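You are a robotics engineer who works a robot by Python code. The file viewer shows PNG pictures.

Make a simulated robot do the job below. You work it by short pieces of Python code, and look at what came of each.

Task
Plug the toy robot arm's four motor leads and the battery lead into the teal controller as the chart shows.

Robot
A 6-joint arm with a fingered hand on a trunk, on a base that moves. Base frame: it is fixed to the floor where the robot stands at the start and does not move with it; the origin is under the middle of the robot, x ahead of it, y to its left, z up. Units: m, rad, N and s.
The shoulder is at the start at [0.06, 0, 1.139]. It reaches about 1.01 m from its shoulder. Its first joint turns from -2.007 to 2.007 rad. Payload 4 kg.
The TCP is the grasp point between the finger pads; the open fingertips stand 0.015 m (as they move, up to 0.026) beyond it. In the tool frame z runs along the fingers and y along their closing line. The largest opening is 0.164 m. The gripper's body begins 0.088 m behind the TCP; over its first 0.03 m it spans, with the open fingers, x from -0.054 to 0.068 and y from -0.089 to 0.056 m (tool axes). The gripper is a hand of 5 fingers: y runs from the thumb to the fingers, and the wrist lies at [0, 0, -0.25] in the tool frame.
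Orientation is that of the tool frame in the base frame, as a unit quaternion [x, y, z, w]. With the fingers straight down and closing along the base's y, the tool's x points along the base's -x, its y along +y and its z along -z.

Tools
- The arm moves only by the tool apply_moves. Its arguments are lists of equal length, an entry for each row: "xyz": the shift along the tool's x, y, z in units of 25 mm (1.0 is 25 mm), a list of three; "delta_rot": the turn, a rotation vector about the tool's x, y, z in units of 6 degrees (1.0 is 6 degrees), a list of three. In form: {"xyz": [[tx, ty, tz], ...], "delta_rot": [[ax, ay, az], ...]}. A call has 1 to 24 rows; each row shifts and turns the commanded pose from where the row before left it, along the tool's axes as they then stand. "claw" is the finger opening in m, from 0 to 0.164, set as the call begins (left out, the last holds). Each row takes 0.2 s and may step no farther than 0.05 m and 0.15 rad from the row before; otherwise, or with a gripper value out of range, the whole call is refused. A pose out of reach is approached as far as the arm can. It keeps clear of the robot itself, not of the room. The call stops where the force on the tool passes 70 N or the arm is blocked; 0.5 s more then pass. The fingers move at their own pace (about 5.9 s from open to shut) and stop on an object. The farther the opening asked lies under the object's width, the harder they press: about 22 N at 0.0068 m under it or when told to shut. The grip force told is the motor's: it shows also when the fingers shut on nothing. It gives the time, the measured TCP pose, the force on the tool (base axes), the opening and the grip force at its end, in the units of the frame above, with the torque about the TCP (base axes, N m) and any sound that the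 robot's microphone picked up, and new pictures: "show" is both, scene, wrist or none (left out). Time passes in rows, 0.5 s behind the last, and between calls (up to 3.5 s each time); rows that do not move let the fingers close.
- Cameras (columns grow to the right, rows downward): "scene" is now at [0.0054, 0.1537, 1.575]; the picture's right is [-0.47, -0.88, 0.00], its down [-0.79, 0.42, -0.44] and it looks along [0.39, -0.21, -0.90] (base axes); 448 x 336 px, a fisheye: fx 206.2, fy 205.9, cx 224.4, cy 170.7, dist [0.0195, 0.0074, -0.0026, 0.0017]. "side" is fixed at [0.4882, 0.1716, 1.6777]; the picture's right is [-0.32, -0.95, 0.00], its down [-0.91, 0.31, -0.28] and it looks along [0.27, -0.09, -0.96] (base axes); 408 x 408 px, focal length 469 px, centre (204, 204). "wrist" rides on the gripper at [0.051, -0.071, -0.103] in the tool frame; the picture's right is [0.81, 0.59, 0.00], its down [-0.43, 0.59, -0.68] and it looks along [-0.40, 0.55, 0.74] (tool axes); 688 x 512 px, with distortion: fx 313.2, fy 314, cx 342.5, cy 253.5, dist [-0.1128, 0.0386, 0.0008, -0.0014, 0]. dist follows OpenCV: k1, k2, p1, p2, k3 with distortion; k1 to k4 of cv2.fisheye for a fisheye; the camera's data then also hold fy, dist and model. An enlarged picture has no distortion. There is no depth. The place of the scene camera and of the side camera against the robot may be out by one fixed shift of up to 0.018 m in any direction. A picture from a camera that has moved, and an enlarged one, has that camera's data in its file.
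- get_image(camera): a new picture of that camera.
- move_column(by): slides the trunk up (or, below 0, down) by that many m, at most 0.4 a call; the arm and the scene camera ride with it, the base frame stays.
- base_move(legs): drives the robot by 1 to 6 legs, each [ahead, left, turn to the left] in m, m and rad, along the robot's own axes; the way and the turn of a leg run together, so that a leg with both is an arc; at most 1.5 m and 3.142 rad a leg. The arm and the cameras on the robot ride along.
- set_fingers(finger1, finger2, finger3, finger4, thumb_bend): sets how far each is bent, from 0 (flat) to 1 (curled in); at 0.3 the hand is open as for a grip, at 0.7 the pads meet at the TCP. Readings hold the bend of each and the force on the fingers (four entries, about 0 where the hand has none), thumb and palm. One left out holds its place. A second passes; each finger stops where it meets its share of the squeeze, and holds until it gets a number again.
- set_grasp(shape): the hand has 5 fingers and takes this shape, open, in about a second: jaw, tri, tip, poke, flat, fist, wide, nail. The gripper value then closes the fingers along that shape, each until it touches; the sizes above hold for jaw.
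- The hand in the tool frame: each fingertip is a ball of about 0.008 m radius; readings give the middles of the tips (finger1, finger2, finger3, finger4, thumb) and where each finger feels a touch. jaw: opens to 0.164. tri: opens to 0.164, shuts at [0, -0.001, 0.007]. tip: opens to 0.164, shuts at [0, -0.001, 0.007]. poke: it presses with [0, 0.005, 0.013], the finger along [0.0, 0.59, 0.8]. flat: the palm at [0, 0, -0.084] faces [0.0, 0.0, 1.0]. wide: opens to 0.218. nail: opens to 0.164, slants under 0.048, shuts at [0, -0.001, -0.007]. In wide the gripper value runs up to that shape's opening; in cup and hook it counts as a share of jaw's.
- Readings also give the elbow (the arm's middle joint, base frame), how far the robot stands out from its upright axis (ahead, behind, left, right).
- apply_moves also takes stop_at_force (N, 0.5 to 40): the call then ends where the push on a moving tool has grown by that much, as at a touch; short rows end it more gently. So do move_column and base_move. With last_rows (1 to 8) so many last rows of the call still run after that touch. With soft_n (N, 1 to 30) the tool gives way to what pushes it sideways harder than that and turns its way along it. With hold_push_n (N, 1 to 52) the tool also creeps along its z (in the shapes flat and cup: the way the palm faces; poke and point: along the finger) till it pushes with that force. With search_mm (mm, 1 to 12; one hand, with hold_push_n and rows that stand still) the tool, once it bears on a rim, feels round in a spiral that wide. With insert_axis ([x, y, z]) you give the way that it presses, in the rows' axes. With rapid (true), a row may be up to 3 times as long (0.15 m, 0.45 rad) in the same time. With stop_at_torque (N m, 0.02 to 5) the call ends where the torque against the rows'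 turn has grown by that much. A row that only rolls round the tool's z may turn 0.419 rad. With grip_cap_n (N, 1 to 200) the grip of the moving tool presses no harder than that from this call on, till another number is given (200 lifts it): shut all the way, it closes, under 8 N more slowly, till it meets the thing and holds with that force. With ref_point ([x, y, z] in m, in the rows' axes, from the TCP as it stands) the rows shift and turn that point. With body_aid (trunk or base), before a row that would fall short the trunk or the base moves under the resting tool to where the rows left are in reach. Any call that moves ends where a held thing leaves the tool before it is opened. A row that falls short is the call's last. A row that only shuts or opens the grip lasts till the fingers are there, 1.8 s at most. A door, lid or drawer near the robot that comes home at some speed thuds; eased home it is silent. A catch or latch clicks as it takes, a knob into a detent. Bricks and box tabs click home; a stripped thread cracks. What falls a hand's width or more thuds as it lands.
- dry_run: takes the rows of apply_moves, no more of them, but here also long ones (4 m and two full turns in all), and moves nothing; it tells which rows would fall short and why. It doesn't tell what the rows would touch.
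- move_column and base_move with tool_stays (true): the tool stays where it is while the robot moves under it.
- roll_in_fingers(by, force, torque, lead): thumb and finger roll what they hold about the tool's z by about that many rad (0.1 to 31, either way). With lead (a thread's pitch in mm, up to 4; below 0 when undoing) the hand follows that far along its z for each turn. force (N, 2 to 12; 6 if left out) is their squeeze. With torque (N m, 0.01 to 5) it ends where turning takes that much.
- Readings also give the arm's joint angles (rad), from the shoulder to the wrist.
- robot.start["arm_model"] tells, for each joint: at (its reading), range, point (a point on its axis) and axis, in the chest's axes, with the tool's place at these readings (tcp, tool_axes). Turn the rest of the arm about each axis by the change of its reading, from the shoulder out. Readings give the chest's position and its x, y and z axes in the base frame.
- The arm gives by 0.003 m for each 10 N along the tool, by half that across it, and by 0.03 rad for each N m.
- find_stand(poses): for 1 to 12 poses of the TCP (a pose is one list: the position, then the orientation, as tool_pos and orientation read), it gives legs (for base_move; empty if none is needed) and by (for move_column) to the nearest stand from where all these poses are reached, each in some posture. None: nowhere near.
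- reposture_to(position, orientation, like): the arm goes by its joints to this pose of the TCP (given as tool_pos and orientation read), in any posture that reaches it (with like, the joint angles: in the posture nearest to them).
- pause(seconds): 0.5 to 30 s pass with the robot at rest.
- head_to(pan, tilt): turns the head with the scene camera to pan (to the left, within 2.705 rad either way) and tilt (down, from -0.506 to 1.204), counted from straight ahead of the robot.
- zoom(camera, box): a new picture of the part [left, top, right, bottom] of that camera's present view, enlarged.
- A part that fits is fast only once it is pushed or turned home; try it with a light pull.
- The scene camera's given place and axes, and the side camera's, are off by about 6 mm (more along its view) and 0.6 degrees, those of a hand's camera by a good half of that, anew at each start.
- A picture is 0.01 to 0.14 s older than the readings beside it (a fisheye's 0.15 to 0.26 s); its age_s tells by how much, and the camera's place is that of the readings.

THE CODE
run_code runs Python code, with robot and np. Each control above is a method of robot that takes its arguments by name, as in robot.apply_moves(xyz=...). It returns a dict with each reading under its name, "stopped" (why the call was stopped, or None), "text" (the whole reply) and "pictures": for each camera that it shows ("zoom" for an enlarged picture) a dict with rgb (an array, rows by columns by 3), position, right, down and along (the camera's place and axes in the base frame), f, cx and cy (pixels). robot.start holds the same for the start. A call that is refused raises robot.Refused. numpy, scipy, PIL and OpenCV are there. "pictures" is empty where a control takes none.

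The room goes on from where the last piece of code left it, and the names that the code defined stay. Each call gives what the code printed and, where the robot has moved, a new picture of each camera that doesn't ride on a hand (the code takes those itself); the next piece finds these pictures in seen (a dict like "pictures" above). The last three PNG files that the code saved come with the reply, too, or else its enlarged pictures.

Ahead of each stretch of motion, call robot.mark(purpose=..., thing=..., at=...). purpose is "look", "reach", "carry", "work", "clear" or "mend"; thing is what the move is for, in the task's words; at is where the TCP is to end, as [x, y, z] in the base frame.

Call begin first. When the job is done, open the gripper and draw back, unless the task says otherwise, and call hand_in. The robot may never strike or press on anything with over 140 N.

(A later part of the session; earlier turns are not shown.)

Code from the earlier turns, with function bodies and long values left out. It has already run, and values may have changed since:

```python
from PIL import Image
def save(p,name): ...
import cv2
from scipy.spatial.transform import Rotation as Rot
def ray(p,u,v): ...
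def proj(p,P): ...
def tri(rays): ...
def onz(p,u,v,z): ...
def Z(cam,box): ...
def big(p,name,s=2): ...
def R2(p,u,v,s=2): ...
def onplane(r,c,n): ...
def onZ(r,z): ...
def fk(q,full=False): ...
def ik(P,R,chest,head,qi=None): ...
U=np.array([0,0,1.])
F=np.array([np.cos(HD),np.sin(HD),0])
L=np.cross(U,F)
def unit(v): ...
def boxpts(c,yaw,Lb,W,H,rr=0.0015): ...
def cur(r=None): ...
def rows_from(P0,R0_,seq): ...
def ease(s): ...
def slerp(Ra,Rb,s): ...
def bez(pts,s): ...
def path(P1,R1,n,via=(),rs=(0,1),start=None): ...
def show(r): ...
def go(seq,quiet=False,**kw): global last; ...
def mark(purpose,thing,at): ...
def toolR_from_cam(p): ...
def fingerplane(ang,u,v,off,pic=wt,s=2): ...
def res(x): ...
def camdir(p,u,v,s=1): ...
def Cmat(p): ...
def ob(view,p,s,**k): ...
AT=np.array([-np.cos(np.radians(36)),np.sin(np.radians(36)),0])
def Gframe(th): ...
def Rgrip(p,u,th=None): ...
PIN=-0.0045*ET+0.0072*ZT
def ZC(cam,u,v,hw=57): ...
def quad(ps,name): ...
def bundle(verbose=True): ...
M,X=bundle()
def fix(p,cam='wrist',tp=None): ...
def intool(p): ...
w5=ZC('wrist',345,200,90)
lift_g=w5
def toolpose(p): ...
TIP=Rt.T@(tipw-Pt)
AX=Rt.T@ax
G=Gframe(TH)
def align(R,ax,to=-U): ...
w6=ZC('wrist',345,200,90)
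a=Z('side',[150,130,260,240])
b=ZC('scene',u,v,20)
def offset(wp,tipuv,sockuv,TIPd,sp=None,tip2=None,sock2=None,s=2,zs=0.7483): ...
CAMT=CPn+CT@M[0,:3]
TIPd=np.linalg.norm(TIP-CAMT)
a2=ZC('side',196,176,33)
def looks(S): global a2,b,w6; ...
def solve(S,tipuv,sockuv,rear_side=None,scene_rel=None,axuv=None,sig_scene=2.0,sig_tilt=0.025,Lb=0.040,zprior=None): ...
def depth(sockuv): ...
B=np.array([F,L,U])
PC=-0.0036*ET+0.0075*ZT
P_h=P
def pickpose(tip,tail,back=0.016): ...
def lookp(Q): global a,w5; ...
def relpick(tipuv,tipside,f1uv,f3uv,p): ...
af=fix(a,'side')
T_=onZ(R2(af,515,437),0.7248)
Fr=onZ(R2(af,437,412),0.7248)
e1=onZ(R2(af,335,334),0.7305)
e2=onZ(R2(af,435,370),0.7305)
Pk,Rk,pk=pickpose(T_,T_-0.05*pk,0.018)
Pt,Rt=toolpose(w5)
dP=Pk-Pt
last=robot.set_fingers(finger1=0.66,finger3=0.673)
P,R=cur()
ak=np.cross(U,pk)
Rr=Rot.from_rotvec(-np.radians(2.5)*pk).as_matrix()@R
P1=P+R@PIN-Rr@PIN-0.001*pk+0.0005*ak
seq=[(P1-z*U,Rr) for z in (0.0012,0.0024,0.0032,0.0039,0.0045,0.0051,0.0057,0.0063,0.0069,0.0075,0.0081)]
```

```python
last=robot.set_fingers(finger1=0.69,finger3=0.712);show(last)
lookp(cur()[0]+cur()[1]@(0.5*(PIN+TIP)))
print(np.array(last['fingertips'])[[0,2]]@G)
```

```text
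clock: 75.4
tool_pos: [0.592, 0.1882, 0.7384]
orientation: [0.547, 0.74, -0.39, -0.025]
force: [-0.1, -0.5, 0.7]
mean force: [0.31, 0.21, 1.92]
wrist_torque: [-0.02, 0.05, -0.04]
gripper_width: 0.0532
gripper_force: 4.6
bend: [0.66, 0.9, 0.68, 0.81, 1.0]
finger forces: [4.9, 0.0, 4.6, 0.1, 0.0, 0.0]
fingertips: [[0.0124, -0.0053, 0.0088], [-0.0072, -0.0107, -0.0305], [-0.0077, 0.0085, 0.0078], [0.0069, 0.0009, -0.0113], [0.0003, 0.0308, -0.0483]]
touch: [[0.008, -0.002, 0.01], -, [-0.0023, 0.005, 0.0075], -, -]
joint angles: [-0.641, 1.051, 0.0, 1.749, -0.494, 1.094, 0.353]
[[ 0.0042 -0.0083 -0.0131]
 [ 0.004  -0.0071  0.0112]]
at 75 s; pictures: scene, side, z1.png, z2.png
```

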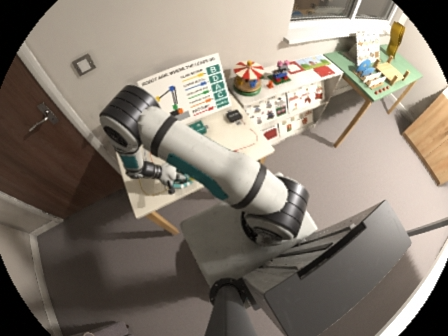

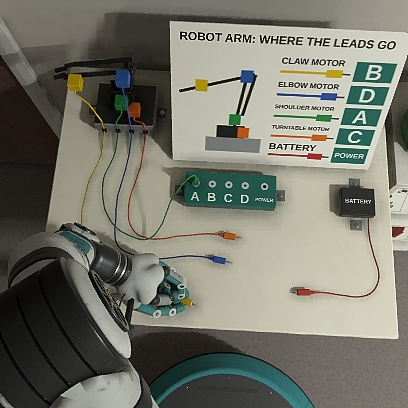

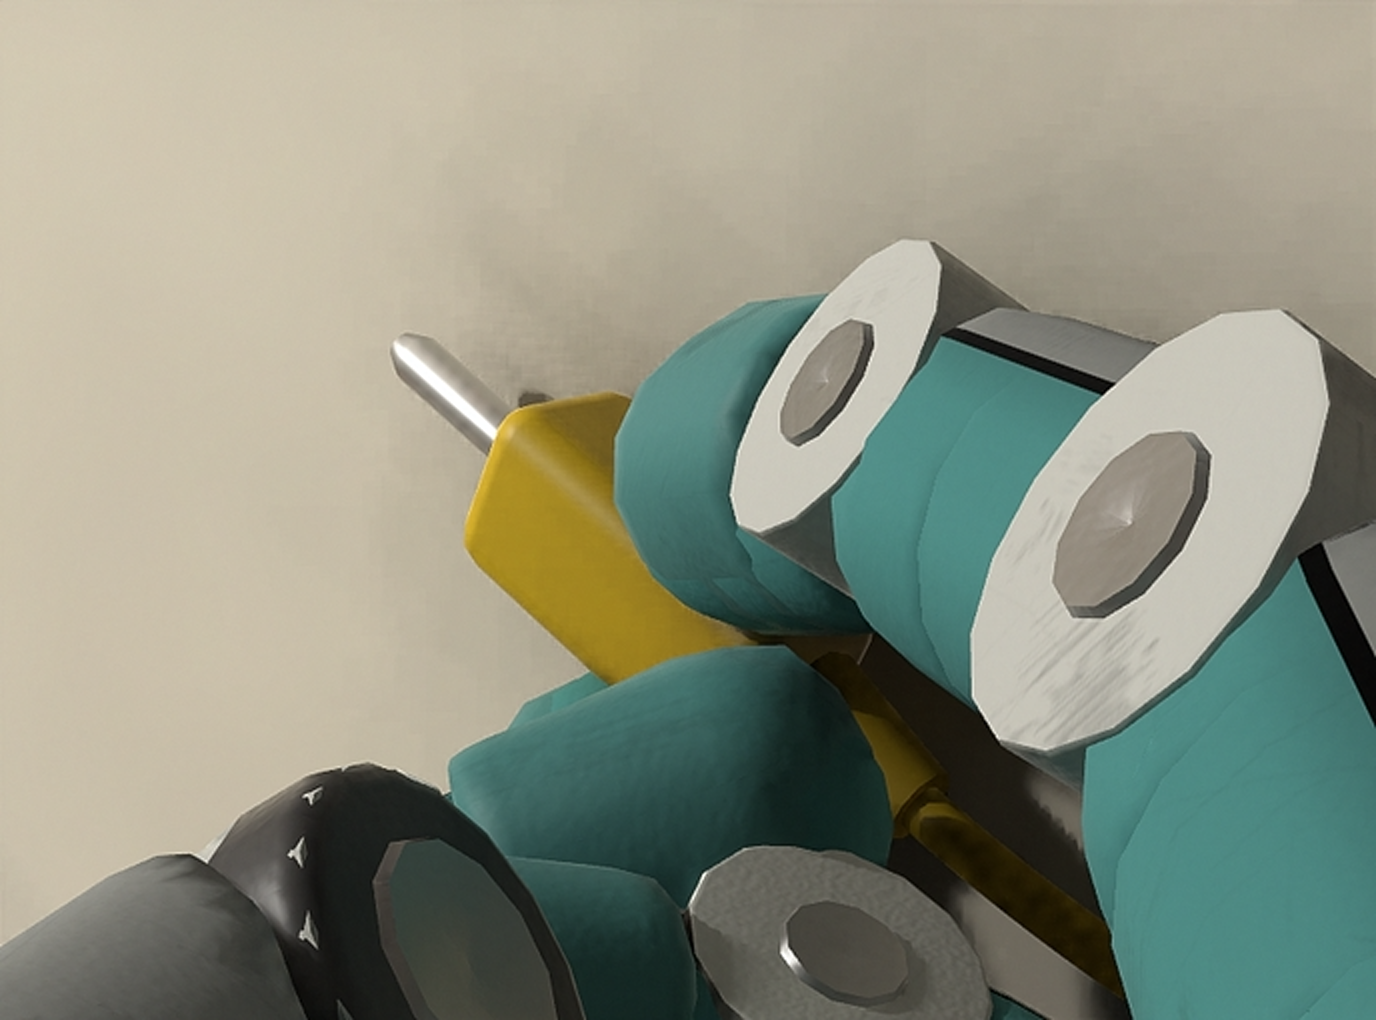

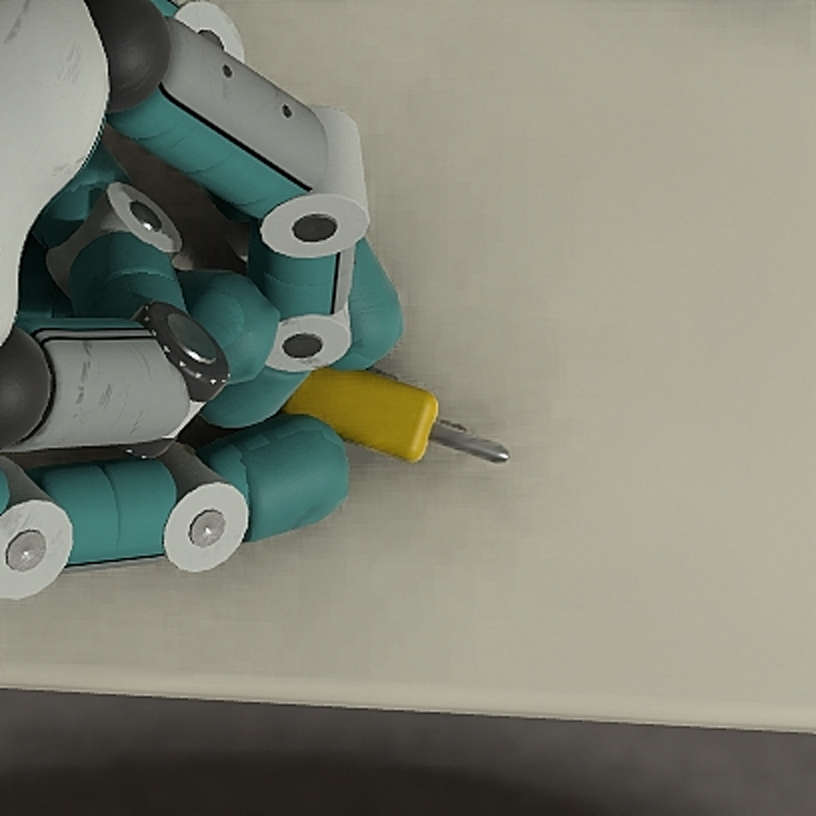

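```python
P,R=cur()
mark('carry','yellow claw motor lead to socket B',X['B']-Rgrip(-U,-L)@TIP)
go(path(P+0.035*U+0.015*F-0.008*L,R,5,via=[P+0.02*U]))
lookp(cur()[0]+cur()[1]@(0.5*(PIN+TIP)))
print(np.array(last['fingertips'])[[0,2]]@G)
```

```text
clock: 76.9
tool_pos: [0.6032, 0.1763, 0.7707]
orientation: [0.547, 0.74, -0.391, -0.023]
force: [-0.7, 0.4, 0.6]
wrist_torque: [-0.02, -0.02, 0.02]
gripper_width: 0.0529
gripper_force: 7.4
bend: [0.66, 0.9, 0.69, 0.81, 1.0]
finger forces: [7.0, 0.0, 7.0, 0.1, 0.0, 0.0]
fingertips: [[0.0148, -0.0029, 0.0095], [-0.0072, -0.0107, -0.0305], [-0.006, 0.0074, 0.0069], [0.0069, 0.0009, -0.0113], [0.0005, 0.0305, -0.0482]]
touch: [[0.0104, -0.0009, 0.0083], -, [-0.0005, 0.0045, 0.0077], -, -]
joint angles: [-0.611, 0.974, 0.0, 1.772, -0.504, 1.136, 0.314]
joints allow a turn about the tool's z of: [2.618, -3.316]
err mm [ 0.3  1.1 -2.7] deg [-0.21 -0.11  0.09]
[[ 0.0024 -0.0112 -0.0137]
 [ 0.0033 -0.0066  0.0092]]
at 77 s; pictures: scene, side, z1.png, z2.png
```

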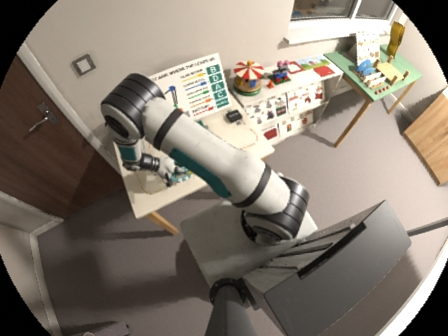

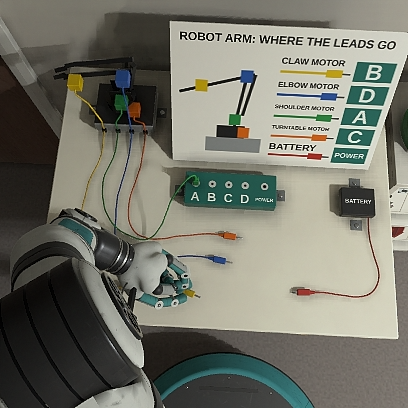

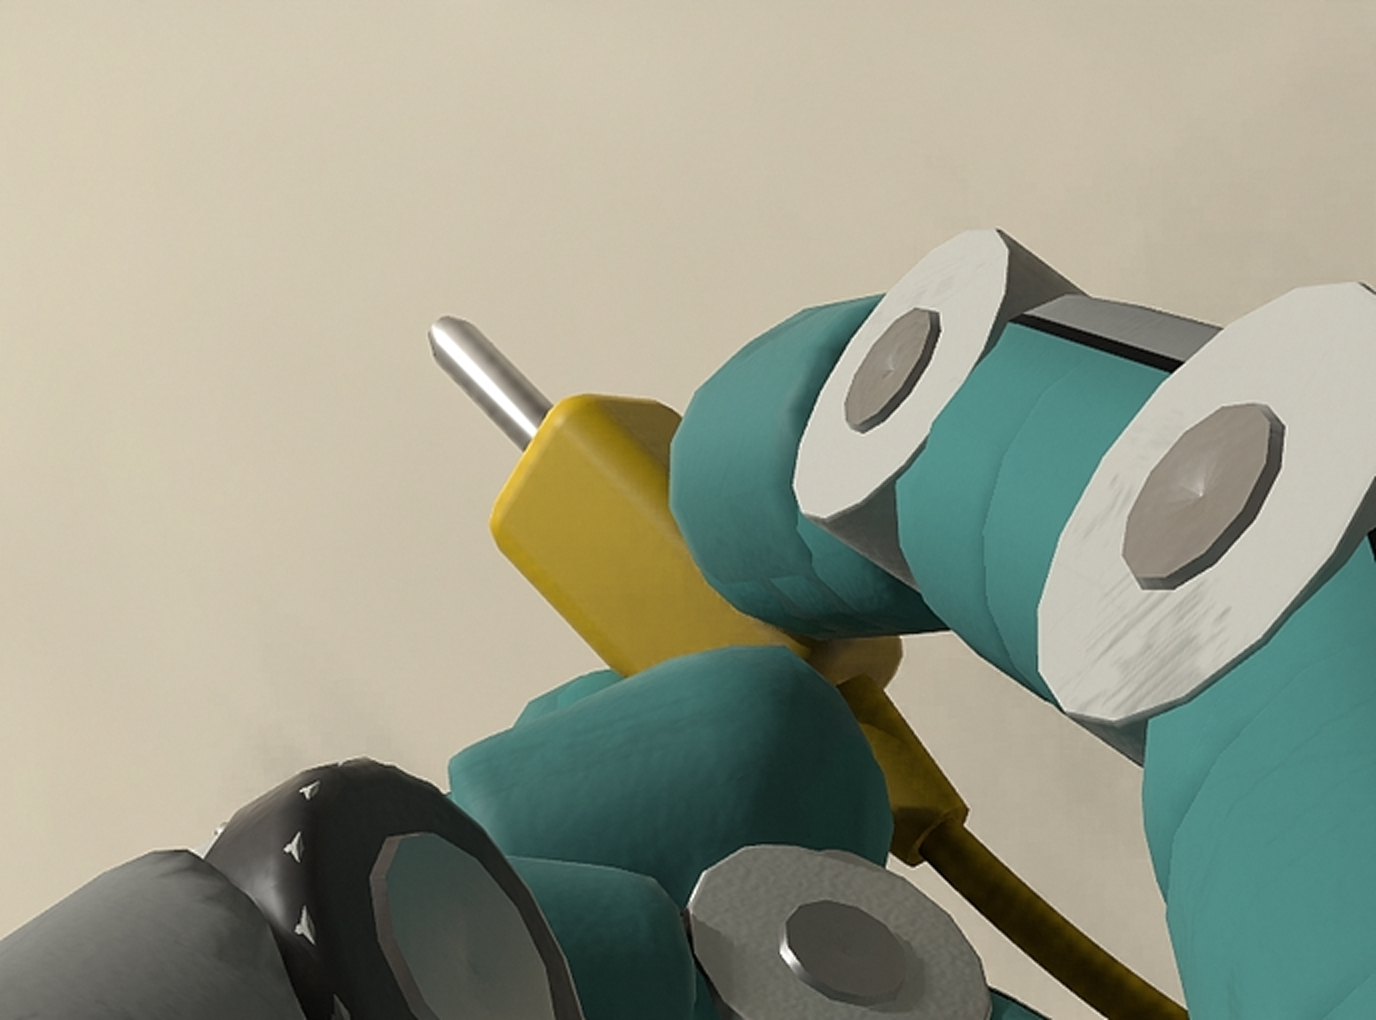

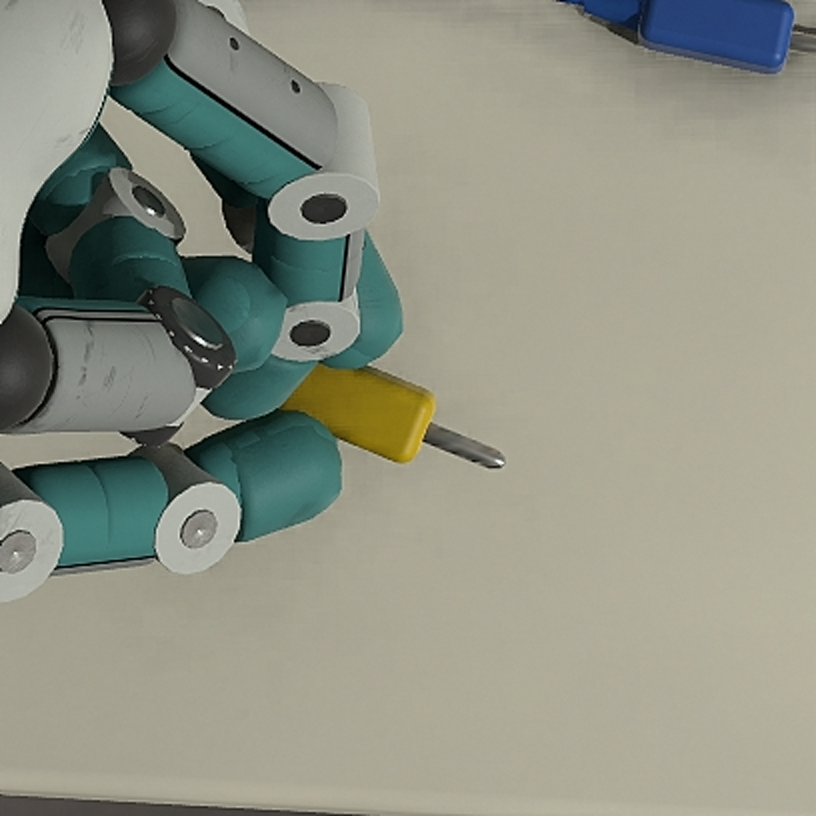

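```python
def inhand(tipw_,tailw_,tips_,fronts_):
    global TIP,AX,TIPd,lift_g,tailray
    Pt,Rt=toolpose(w5);wf=fix(w5);af=fix(a,'side')
    tipw,e=tri([R2(wf,*tipw_),R2(af,*tips_)]);o,dd=R2(wf,*tipw_);tipw=o+dd*((tipw-o)@dd)
    n1=np.cross(dd,R2(wf,*tailw_)[1]);n2=np.cross(R2(af,*tips_)[1],R2(af,*fronts_)[1]);ax=Rt.T@unit(np.cross(n1,n2));ax*=np.sign(ax[2])
    TIP=Rt.T@(tipw-Pt);AX=ax;TIPd=np.linalg.norm(TIP-CAMT);tailray=R2(intool(w5),*tailw_)[1]
    print(e,TIP,G.T@(TIP-PIN),G.T@AX,'tail dist',np.linalg.norm(tri([(TIP,AX),R2(intool(w5),*tailw_)])[0]-TIP))
    fm=np.mean(np.array(last['fingertips'])[[0,2]],0);print('finger mid off axis',G.T@(fm-TIP-((fm-TIP)@AX)*AX),(fm-TIP)@AX)
inhand((439,324),(938,835),(505,464),(427,433))
Ri=align(Rgrip(-U,-L),AX)
Ph=X['B']+0.012*U-Ri@TIP
P,R=cur()
seq=path(Ph,Ri,22,via=[P+0.04*U+0.04*F-0.02*L,Ph+0.03*U-0.03*F],rs=(0,0.93))
print(robot.dry_run(**rows_from(*cur(),seq))['text'].split('\n')[0], max(np.linalg.norm(rows_from(*cur(),seq)['delta_rot'],axis=1))*np.radians(6))
go(seq);looks(X['B'])
```

```text
[0.0003, 0.0003] [-0.0061 -0.0143  0.0347] [ 0.0334 -0.005  -0.0035] [ 0.9982 -0.0421 -0.0434] tail dist 0.050327359604104234
finger mid off axis [ 0.0001  0.003  -0.0002] -0.032841632426875544
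every row is in reach 0.11896455694933517
clock: 81.6
tool_pos: [0.7892, 0.0379, 0.7972]
orientation: [0.447, 0.819, 0.358, -0.024]
force: [-0.2, 0.9, -0.2]
wrist_torque: [0.06, -0.04, 0.01]
gripper_width: 0.0529
gripper_force: 7.2
bend: [0.66, 0.9, 0.69, 0.81, 1.0]
finger forces: [6.9, 0.0, 7.0, 0.0, 0.0, 0.0]
fingertips: [[0.0148, -0.0029, 0.0095], [-0.0072, -0.0107, -0.0305], [-0.006, 0.0074, 0.0069], [0.0069, 0.0009, -0.0113], [0.0005, 0.0305, -0.0482]]
touch: [[0.0102, -0.0011, 0.0086], -, [-0.0006, 0.0054, 0.0071], -, -]
joint angles: [0.176, 1.018, 0.0, 1.504, 0.92, 0.986, -1.817]
joints allow a turn about the tool's z of: [4.712, -1.047]
err mm [-0.1 -1.9  0.7] deg [ 0.44 -0.06 -0.19]
at 82 s; pictures: scene, side, z1.png, z2.png, z3.png
```

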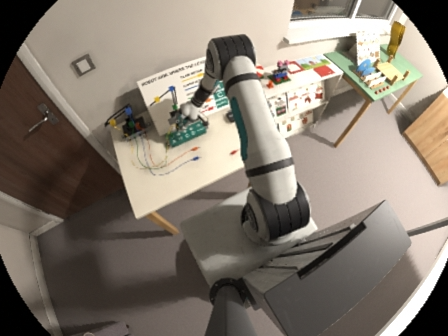

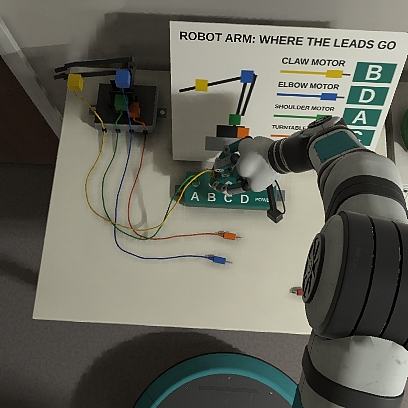

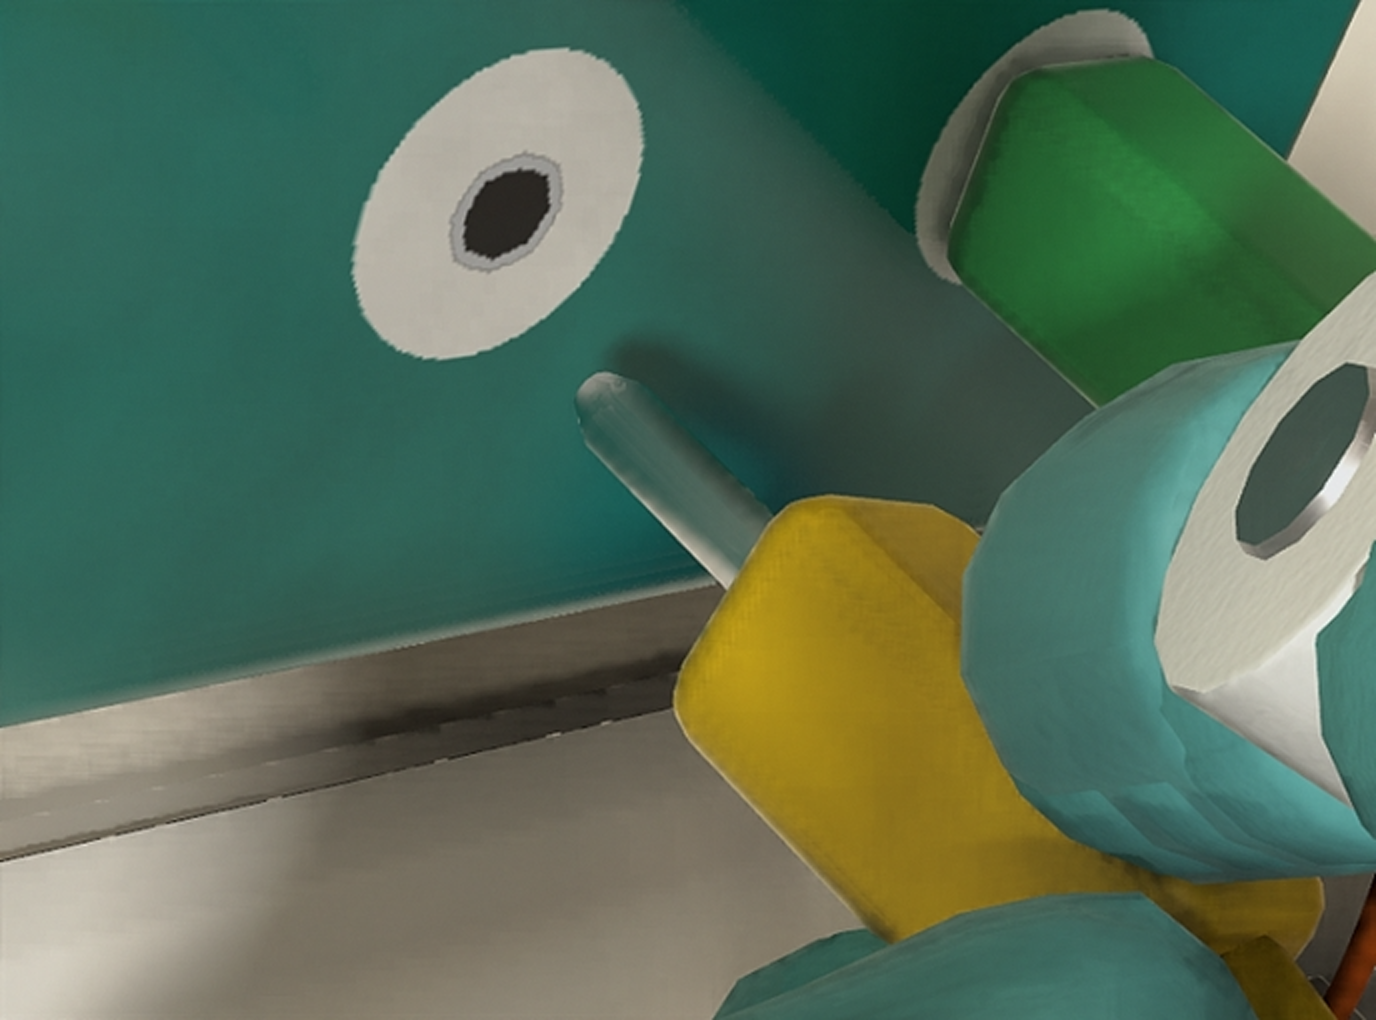

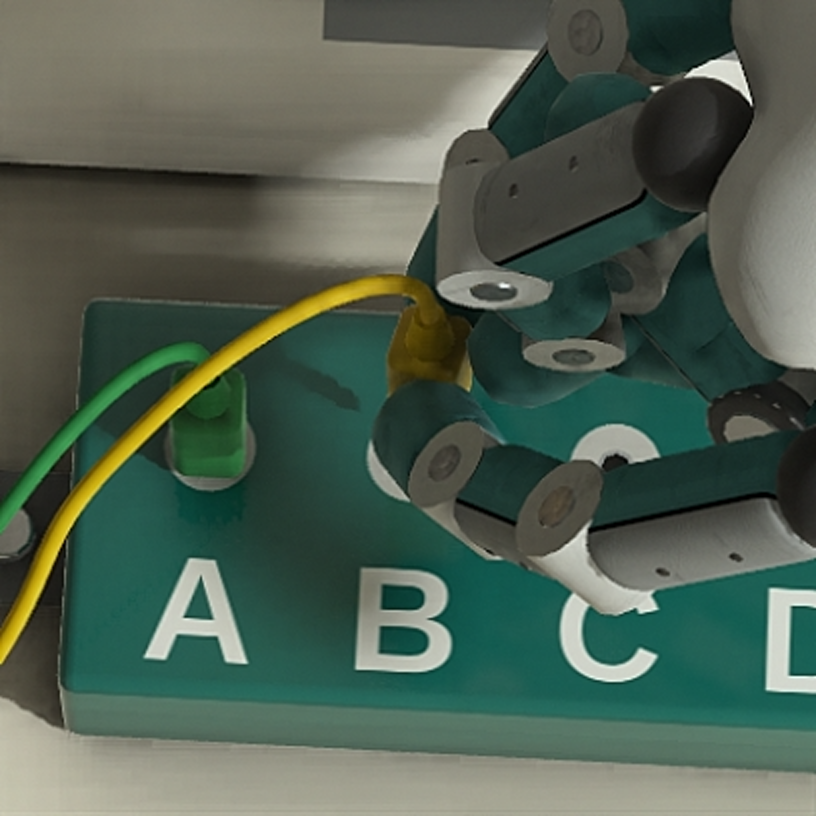

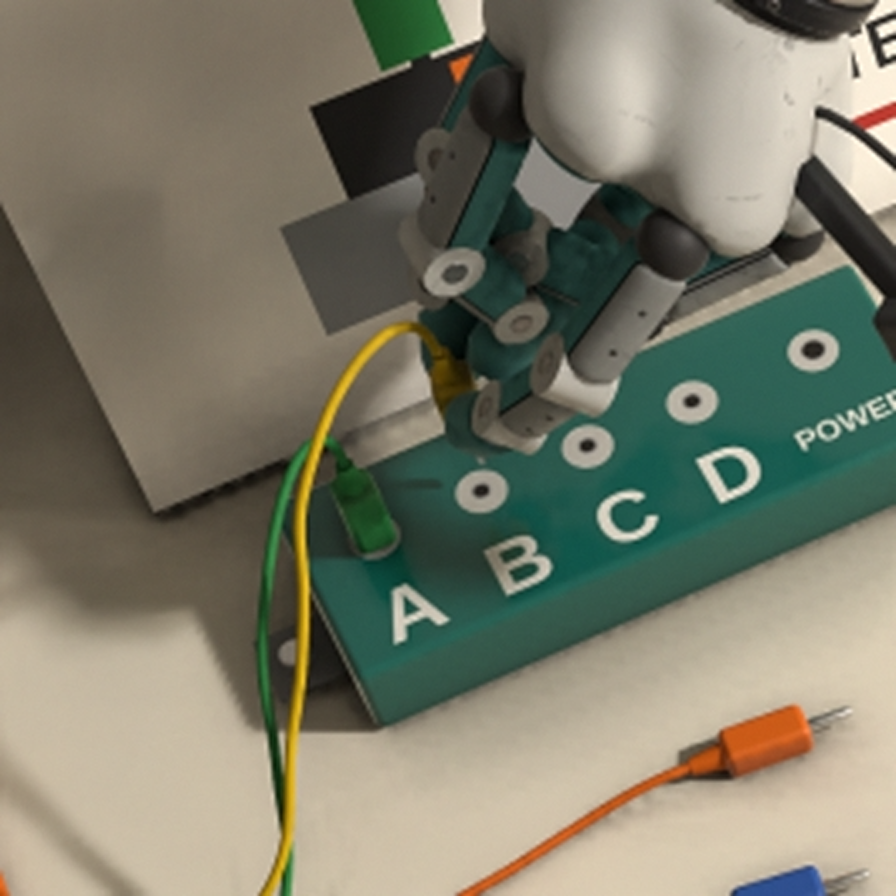

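```python
def tailuv(): return proj(intool(w6),CAMT+tailray*0.1)[0]*2
print(proj(intool(w6),TIP)*2)
d,up=solve(X['B'],(590,383),(507,212),(429,348),(1,-28),tailuv())
def nudge(d,up,h,n=4):
    P,R=cur();c=np.cross(up,U);Rn=Rot.from_rotvec(c).as_matrix()@R
    go(path(P+R@TIP+d+h*U-Rn@TIP,Rn,n),quiet=True);print(last['force'],last['finger forces'])
nudge(d,up,0.003);looks(X['B'])
def crop3():
    u,v=proj(fix(b,'scene'),SK)[0];u=int(u)-35;v=int(v)-35
    Image.fromarray(cv2.resize(b['rgb'][v:v+70,u:u+70],None,fx=12,fy=12,interpolation=cv2.INTER_CUBIC)).save('z3.png')
SK=X['B'];crop3()
```

```text
[[597.4687 387.4596]]
d f,l,u mm [ -1.37   2.38 -10.04] sd [0.37 0.42 0.47] tilt deg (top to f,l) [0.6 1.1] res [ 0.3  0.4  0.6  0.3  1.  -1.4  1.6 -2.1 -1.3  0.5  0.7] S [0.7915 0.0526 0.751 ]
err mm [0.2 1.3 0.2] deg [-0.25  0.24  0.09]
[-0.1, -0.9, 0.4] [7.1, 0.0, 7.0, 0.0, 0.1, 0.1]
at 83 s; pictures: scene, side, z1.png, z2.png, z3.png
```

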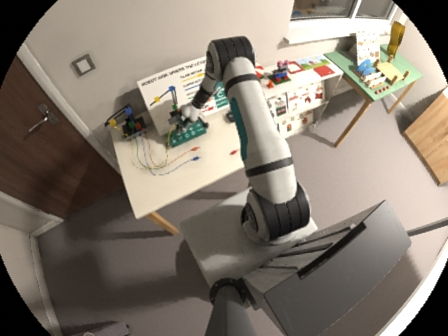

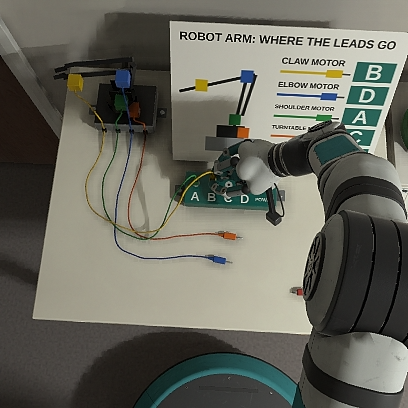

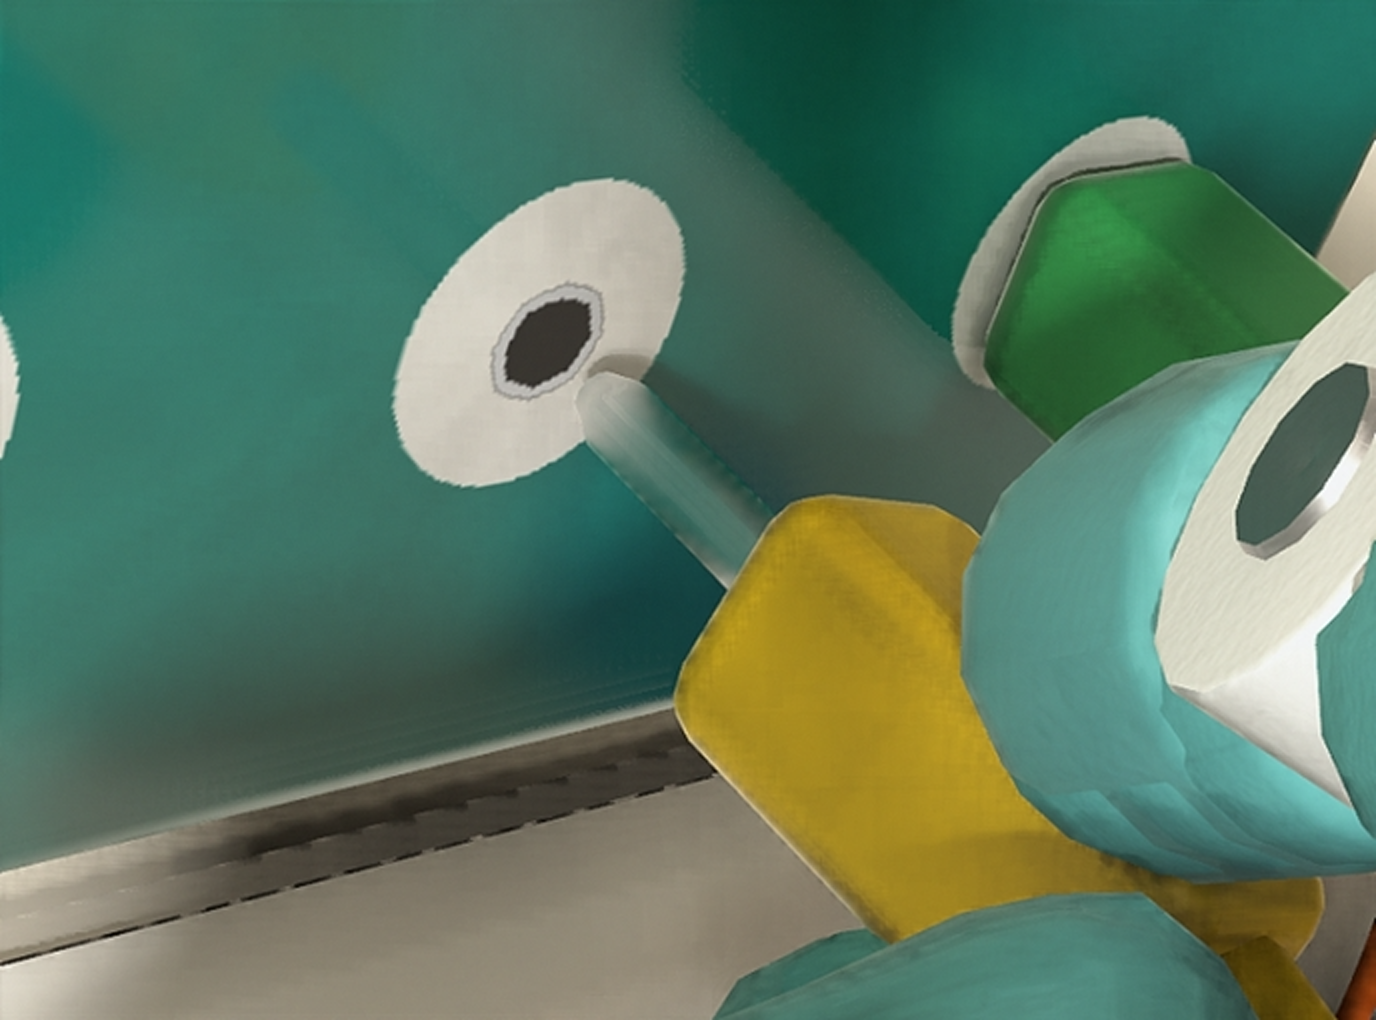

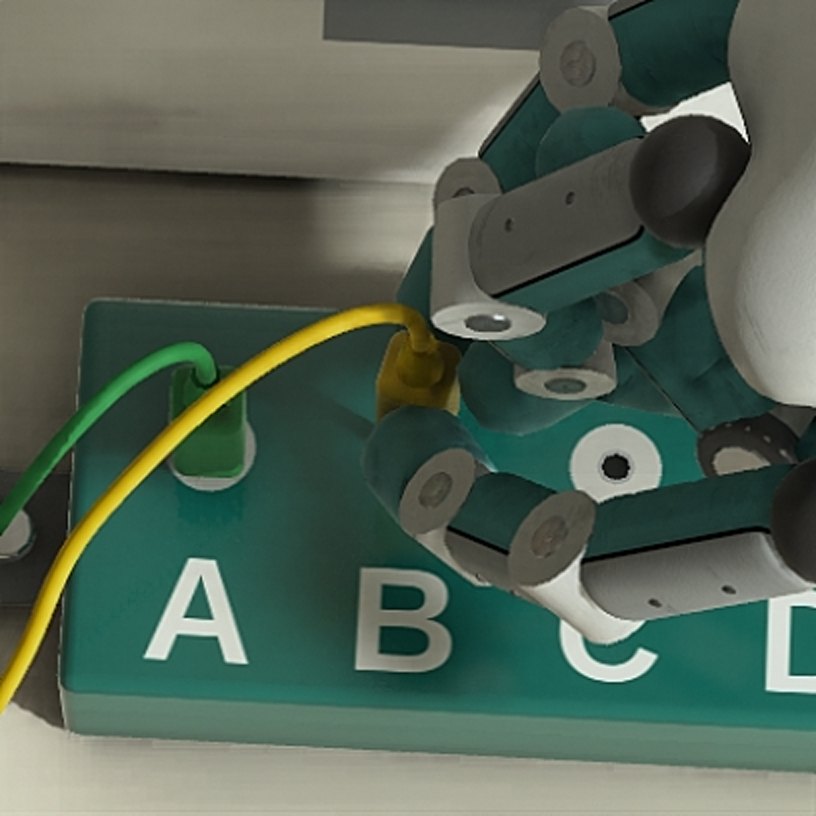

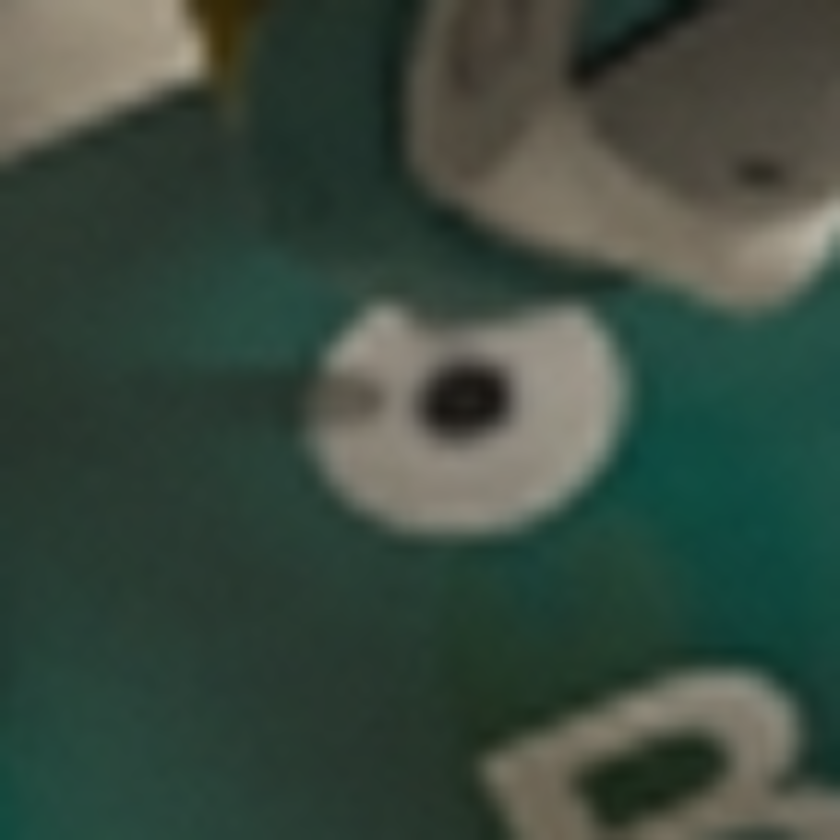

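```python
print(proj(fix(a2,'side'),X['B'])*2)
d,up=solve(X['B'],(590,383),(549,342),(419,375),None,tailuv())
```

```text
[[413.2458 454.6089]]
d f,l,u mm [-0.83 -1.2  -1.86] sd [0.62 0.73 0.7 ] tilt deg (top to f,l) [-1.2 -1.7] res [ 0.3  0.3  0.5 -0.6 -0.3 -0.9  0.8 -1.8  0.9] S [0.7906 0.0527 0.7513]
at 83 s; pictures: none, as the robot has not moved
```

```python
def shadow_fl(rel,S):
    bf=fix(b,'scene');q=proj(bf,S)[0];return (B@(onZ(ray(bf,*(q+np.array(rel)/2)),S[2])-S))[:2]*1000
dat=[((-60,-2),(-1.6,1.0,13.1)),((-17.5,-4.7),(-0.55,0.57,3.0)),((-39,-6),(-1.4,2.4,10.0))]
for rel,dd in dat: s_=shadow_fl(rel,X['B']);print(s_,(s_+dd[:2])/dd[2])
s_=shadow_fl((-13.3,0.3),X['B']);print(s_)
wf=fix(w6);o,dt=R2(wf,590,383);_,ds=R2(wf,549,342);T=o+dt*TIPd
for h in (1.5,2,2.5,3,3.5):
    dd=B@(onZ((o,ds),T[2]-h/1000)-T)*1000;print(h,dd,(s_+dd[:2])/h)
```

```text
[ 9.2299 15.2968] [0.5824 1.244 ]
[4.0607 3.8847] [1.1702 1.4849]
[7.5649 9.2883] [0.6165 1.1688]
[1.7983 3.4936]
1.5 [-1.2347 -1.5476 -1.5   ] [0.3757 1.2974]
2 [-0.8072 -1.0113 -2.    ] [0.4955 1.2412]
2.5 [-0.3796 -0.475  -2.5   ] [0.5675 1.2074]
3 [ 0.0479  0.0613 -3.    ] [0.6154 1.185 ]
3.5 [ 0.4755  0.5975 -3.5   ] [0.6496 1.1689]
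at 83 s; pictures: none, as the robot has not moved
```

```python
def enter(dh,h,name,depth=0.0085):
    global P_h
    P,R=cur();P_h=P
    mark('work',name,P+dh-(h+0.014)*U)
    seq=[(P+dh-z*U,R) for z in np.arange(0.0006,h+depth,0.0014)]
    go(seq,stop_at_force=4,quiet=True);print(last['stopped'],last['force'],last['finger forces'],'down',(cur()[0]-P_h)*1000)
    return (P_h-cur()[0])[2]-h
inn=enter(-0.0004*F-0.0005*L,0.0025,'yellow claw motor lead into socket B',0.0075)
if inn>0.004:
    P,R=cur()
    go([(P-z*U,R) for z in np.arange(0.0016,0.0145,0.0016)],stop_at_force=14);print('down',(cur()[0]-P_h)*1000)
looks(X['B'])
```

```text
err mm [-1.8 -1.7  0.6] deg [ 0.1  -0.09  0.09]
None [0.3, 0.0, 2.2] [7.5, 0.1, 7.9, 0.0, 0.1, 0.0] down [-2.4 -2.  -8.4]
clock: 86.9
tool_pos: [0.7876, 0.0396, 0.7672]
orientation: [0.443, 0.818, 0.366, -0.022]
force: [-0.1, 0.6, 4.0]
wrist_torque: [0.0, 0.04, 0.02]
gripper_width: 0.0528
gripper_force: 6.6
bend: [0.69, 0.9, 0.71, 0.81, 1.0]
finger forces: [8.4, 0.0, 4.6, 0.0, 0.0, 0.0]
fingertips: [[0.008, -0.0084, 0.0065], [-0.0068, -0.0109, -0.03], [-0.0058, 0.0023, 0.004], [0.0069, 0.0009, -0.0113], [-0.0004, 0.0302, -0.0482]]
touch: [[0.0067, -0.0084, 0.014], -, [-0.0005, 0.0007, 0.0075], -, -]
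joint angles: [0.182, 1.086, 0.0, 1.477, 0.956, 0.976, -1.873]
joints allow a turn about the tool's z of: [4.887, -1.047]
err mm [ 1.6  0.2 -0.1] deg [0.05 0.09 0.04]
down [ -0.8  -1.8 -22.9]
at 87 s; pictures: scene, side, z1.png, z2.png, z3.png
```

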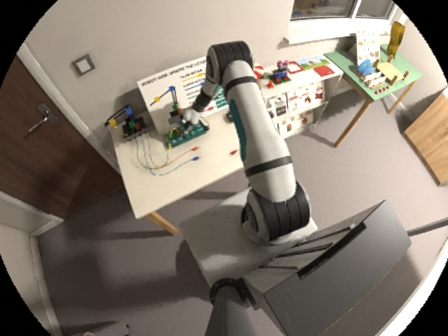

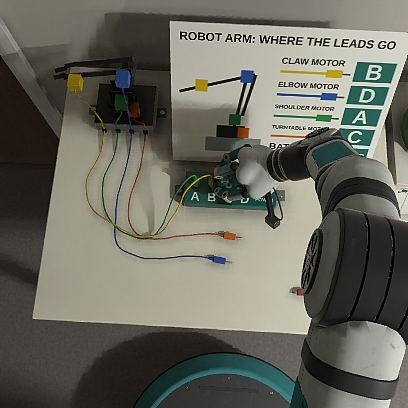

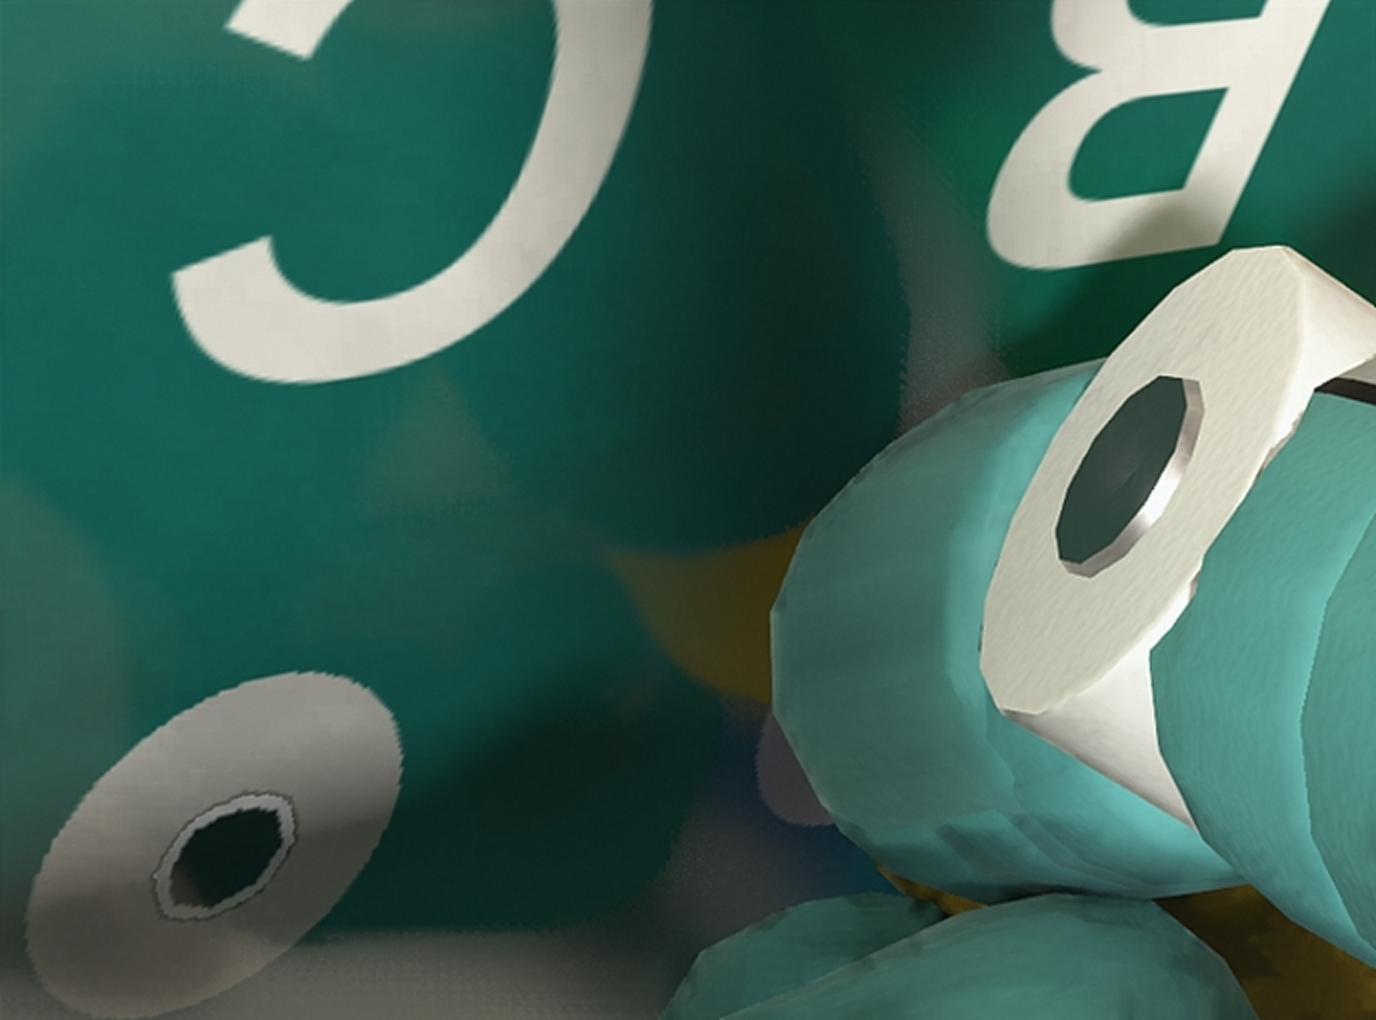

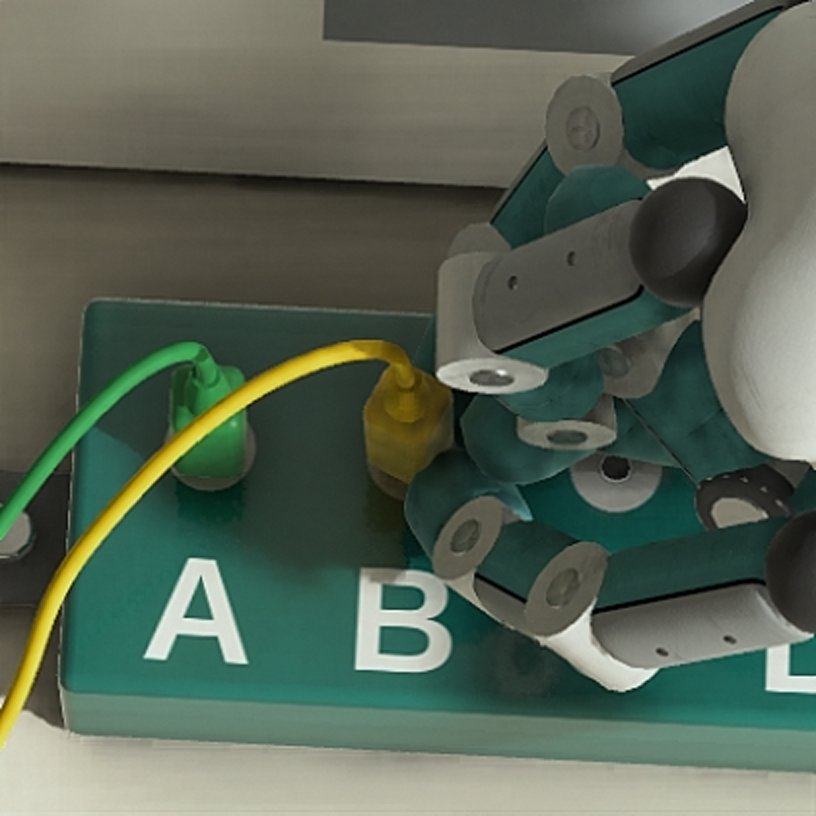

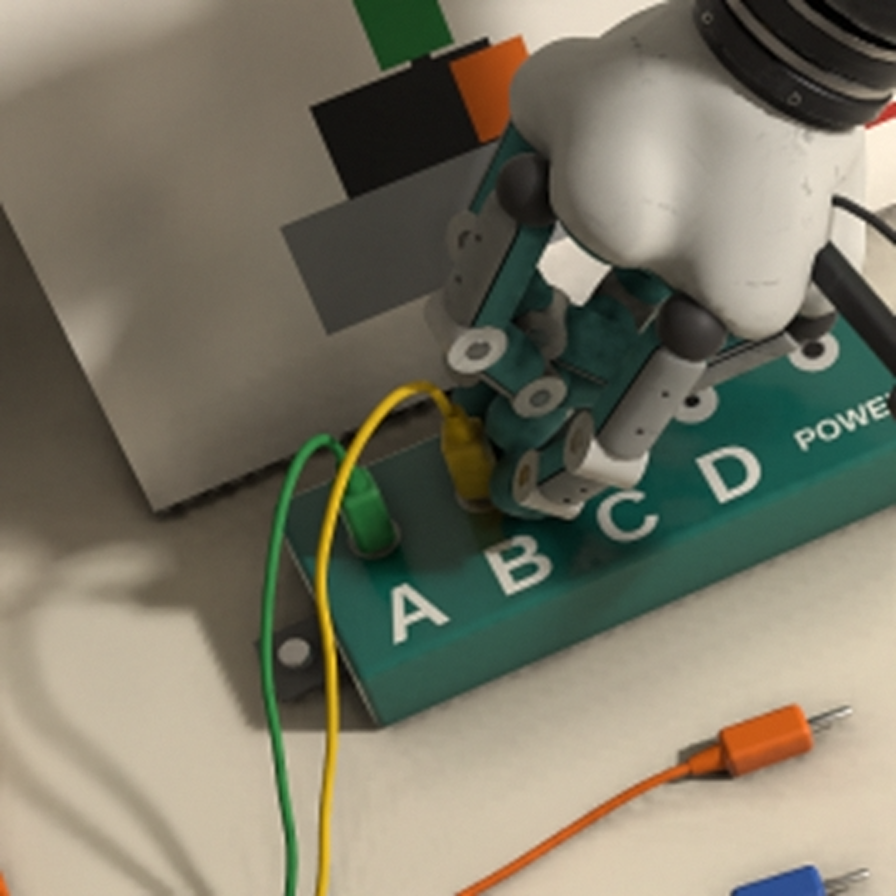

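```python
P,R=cur()
mark('work','press yellow claw motor lead home in socket B',P+0.02*U)
last=robot.set_fingers(finger1=0.652,finger3=0.652);print(last['force'],last['finger forces'],np.array(last['fingertips'])[[0,2]]@G)
looks(X['B'])
Pt,Rt=toolpose(w6)
Rgp=Rot.from_quat([0.464,0.802,0.365,-0.093]).as_matrix();print('green press start',B@(np.array([0.8009,0.0757,0.7910])+Rgp@PC-X['A'])*1000)
print('now',B@(Pt+Rt@PC-X['B'])*1000)
print(proj(fix(a2,'side'),Pt+np.array(last['fingertips'])[[0,2,3]]@Rt.T)*2, proj(fix(w6),X['C']+0.0025*U)*2)
```

```text
[0.3, -1.2, -0.3] [0.1, 0.1, 0.0, 0.0, 0.0, 0.0] [[ 0.0019 -0.0086 -0.019 ]
 [ 0.0008 -0.0077  0.0175]]
green press start [-1.2508 -0.4486 39.7803]
now [ 1.0379 -4.0479 14.3356]
[[430.564  529.435 ]
 [445.4428 316.8898]
 [514.5305 428.5608]] [[184.8539 900.9158]]
at 88 s; pictures: scene, side, z1.png, z2.png, z3.png
```

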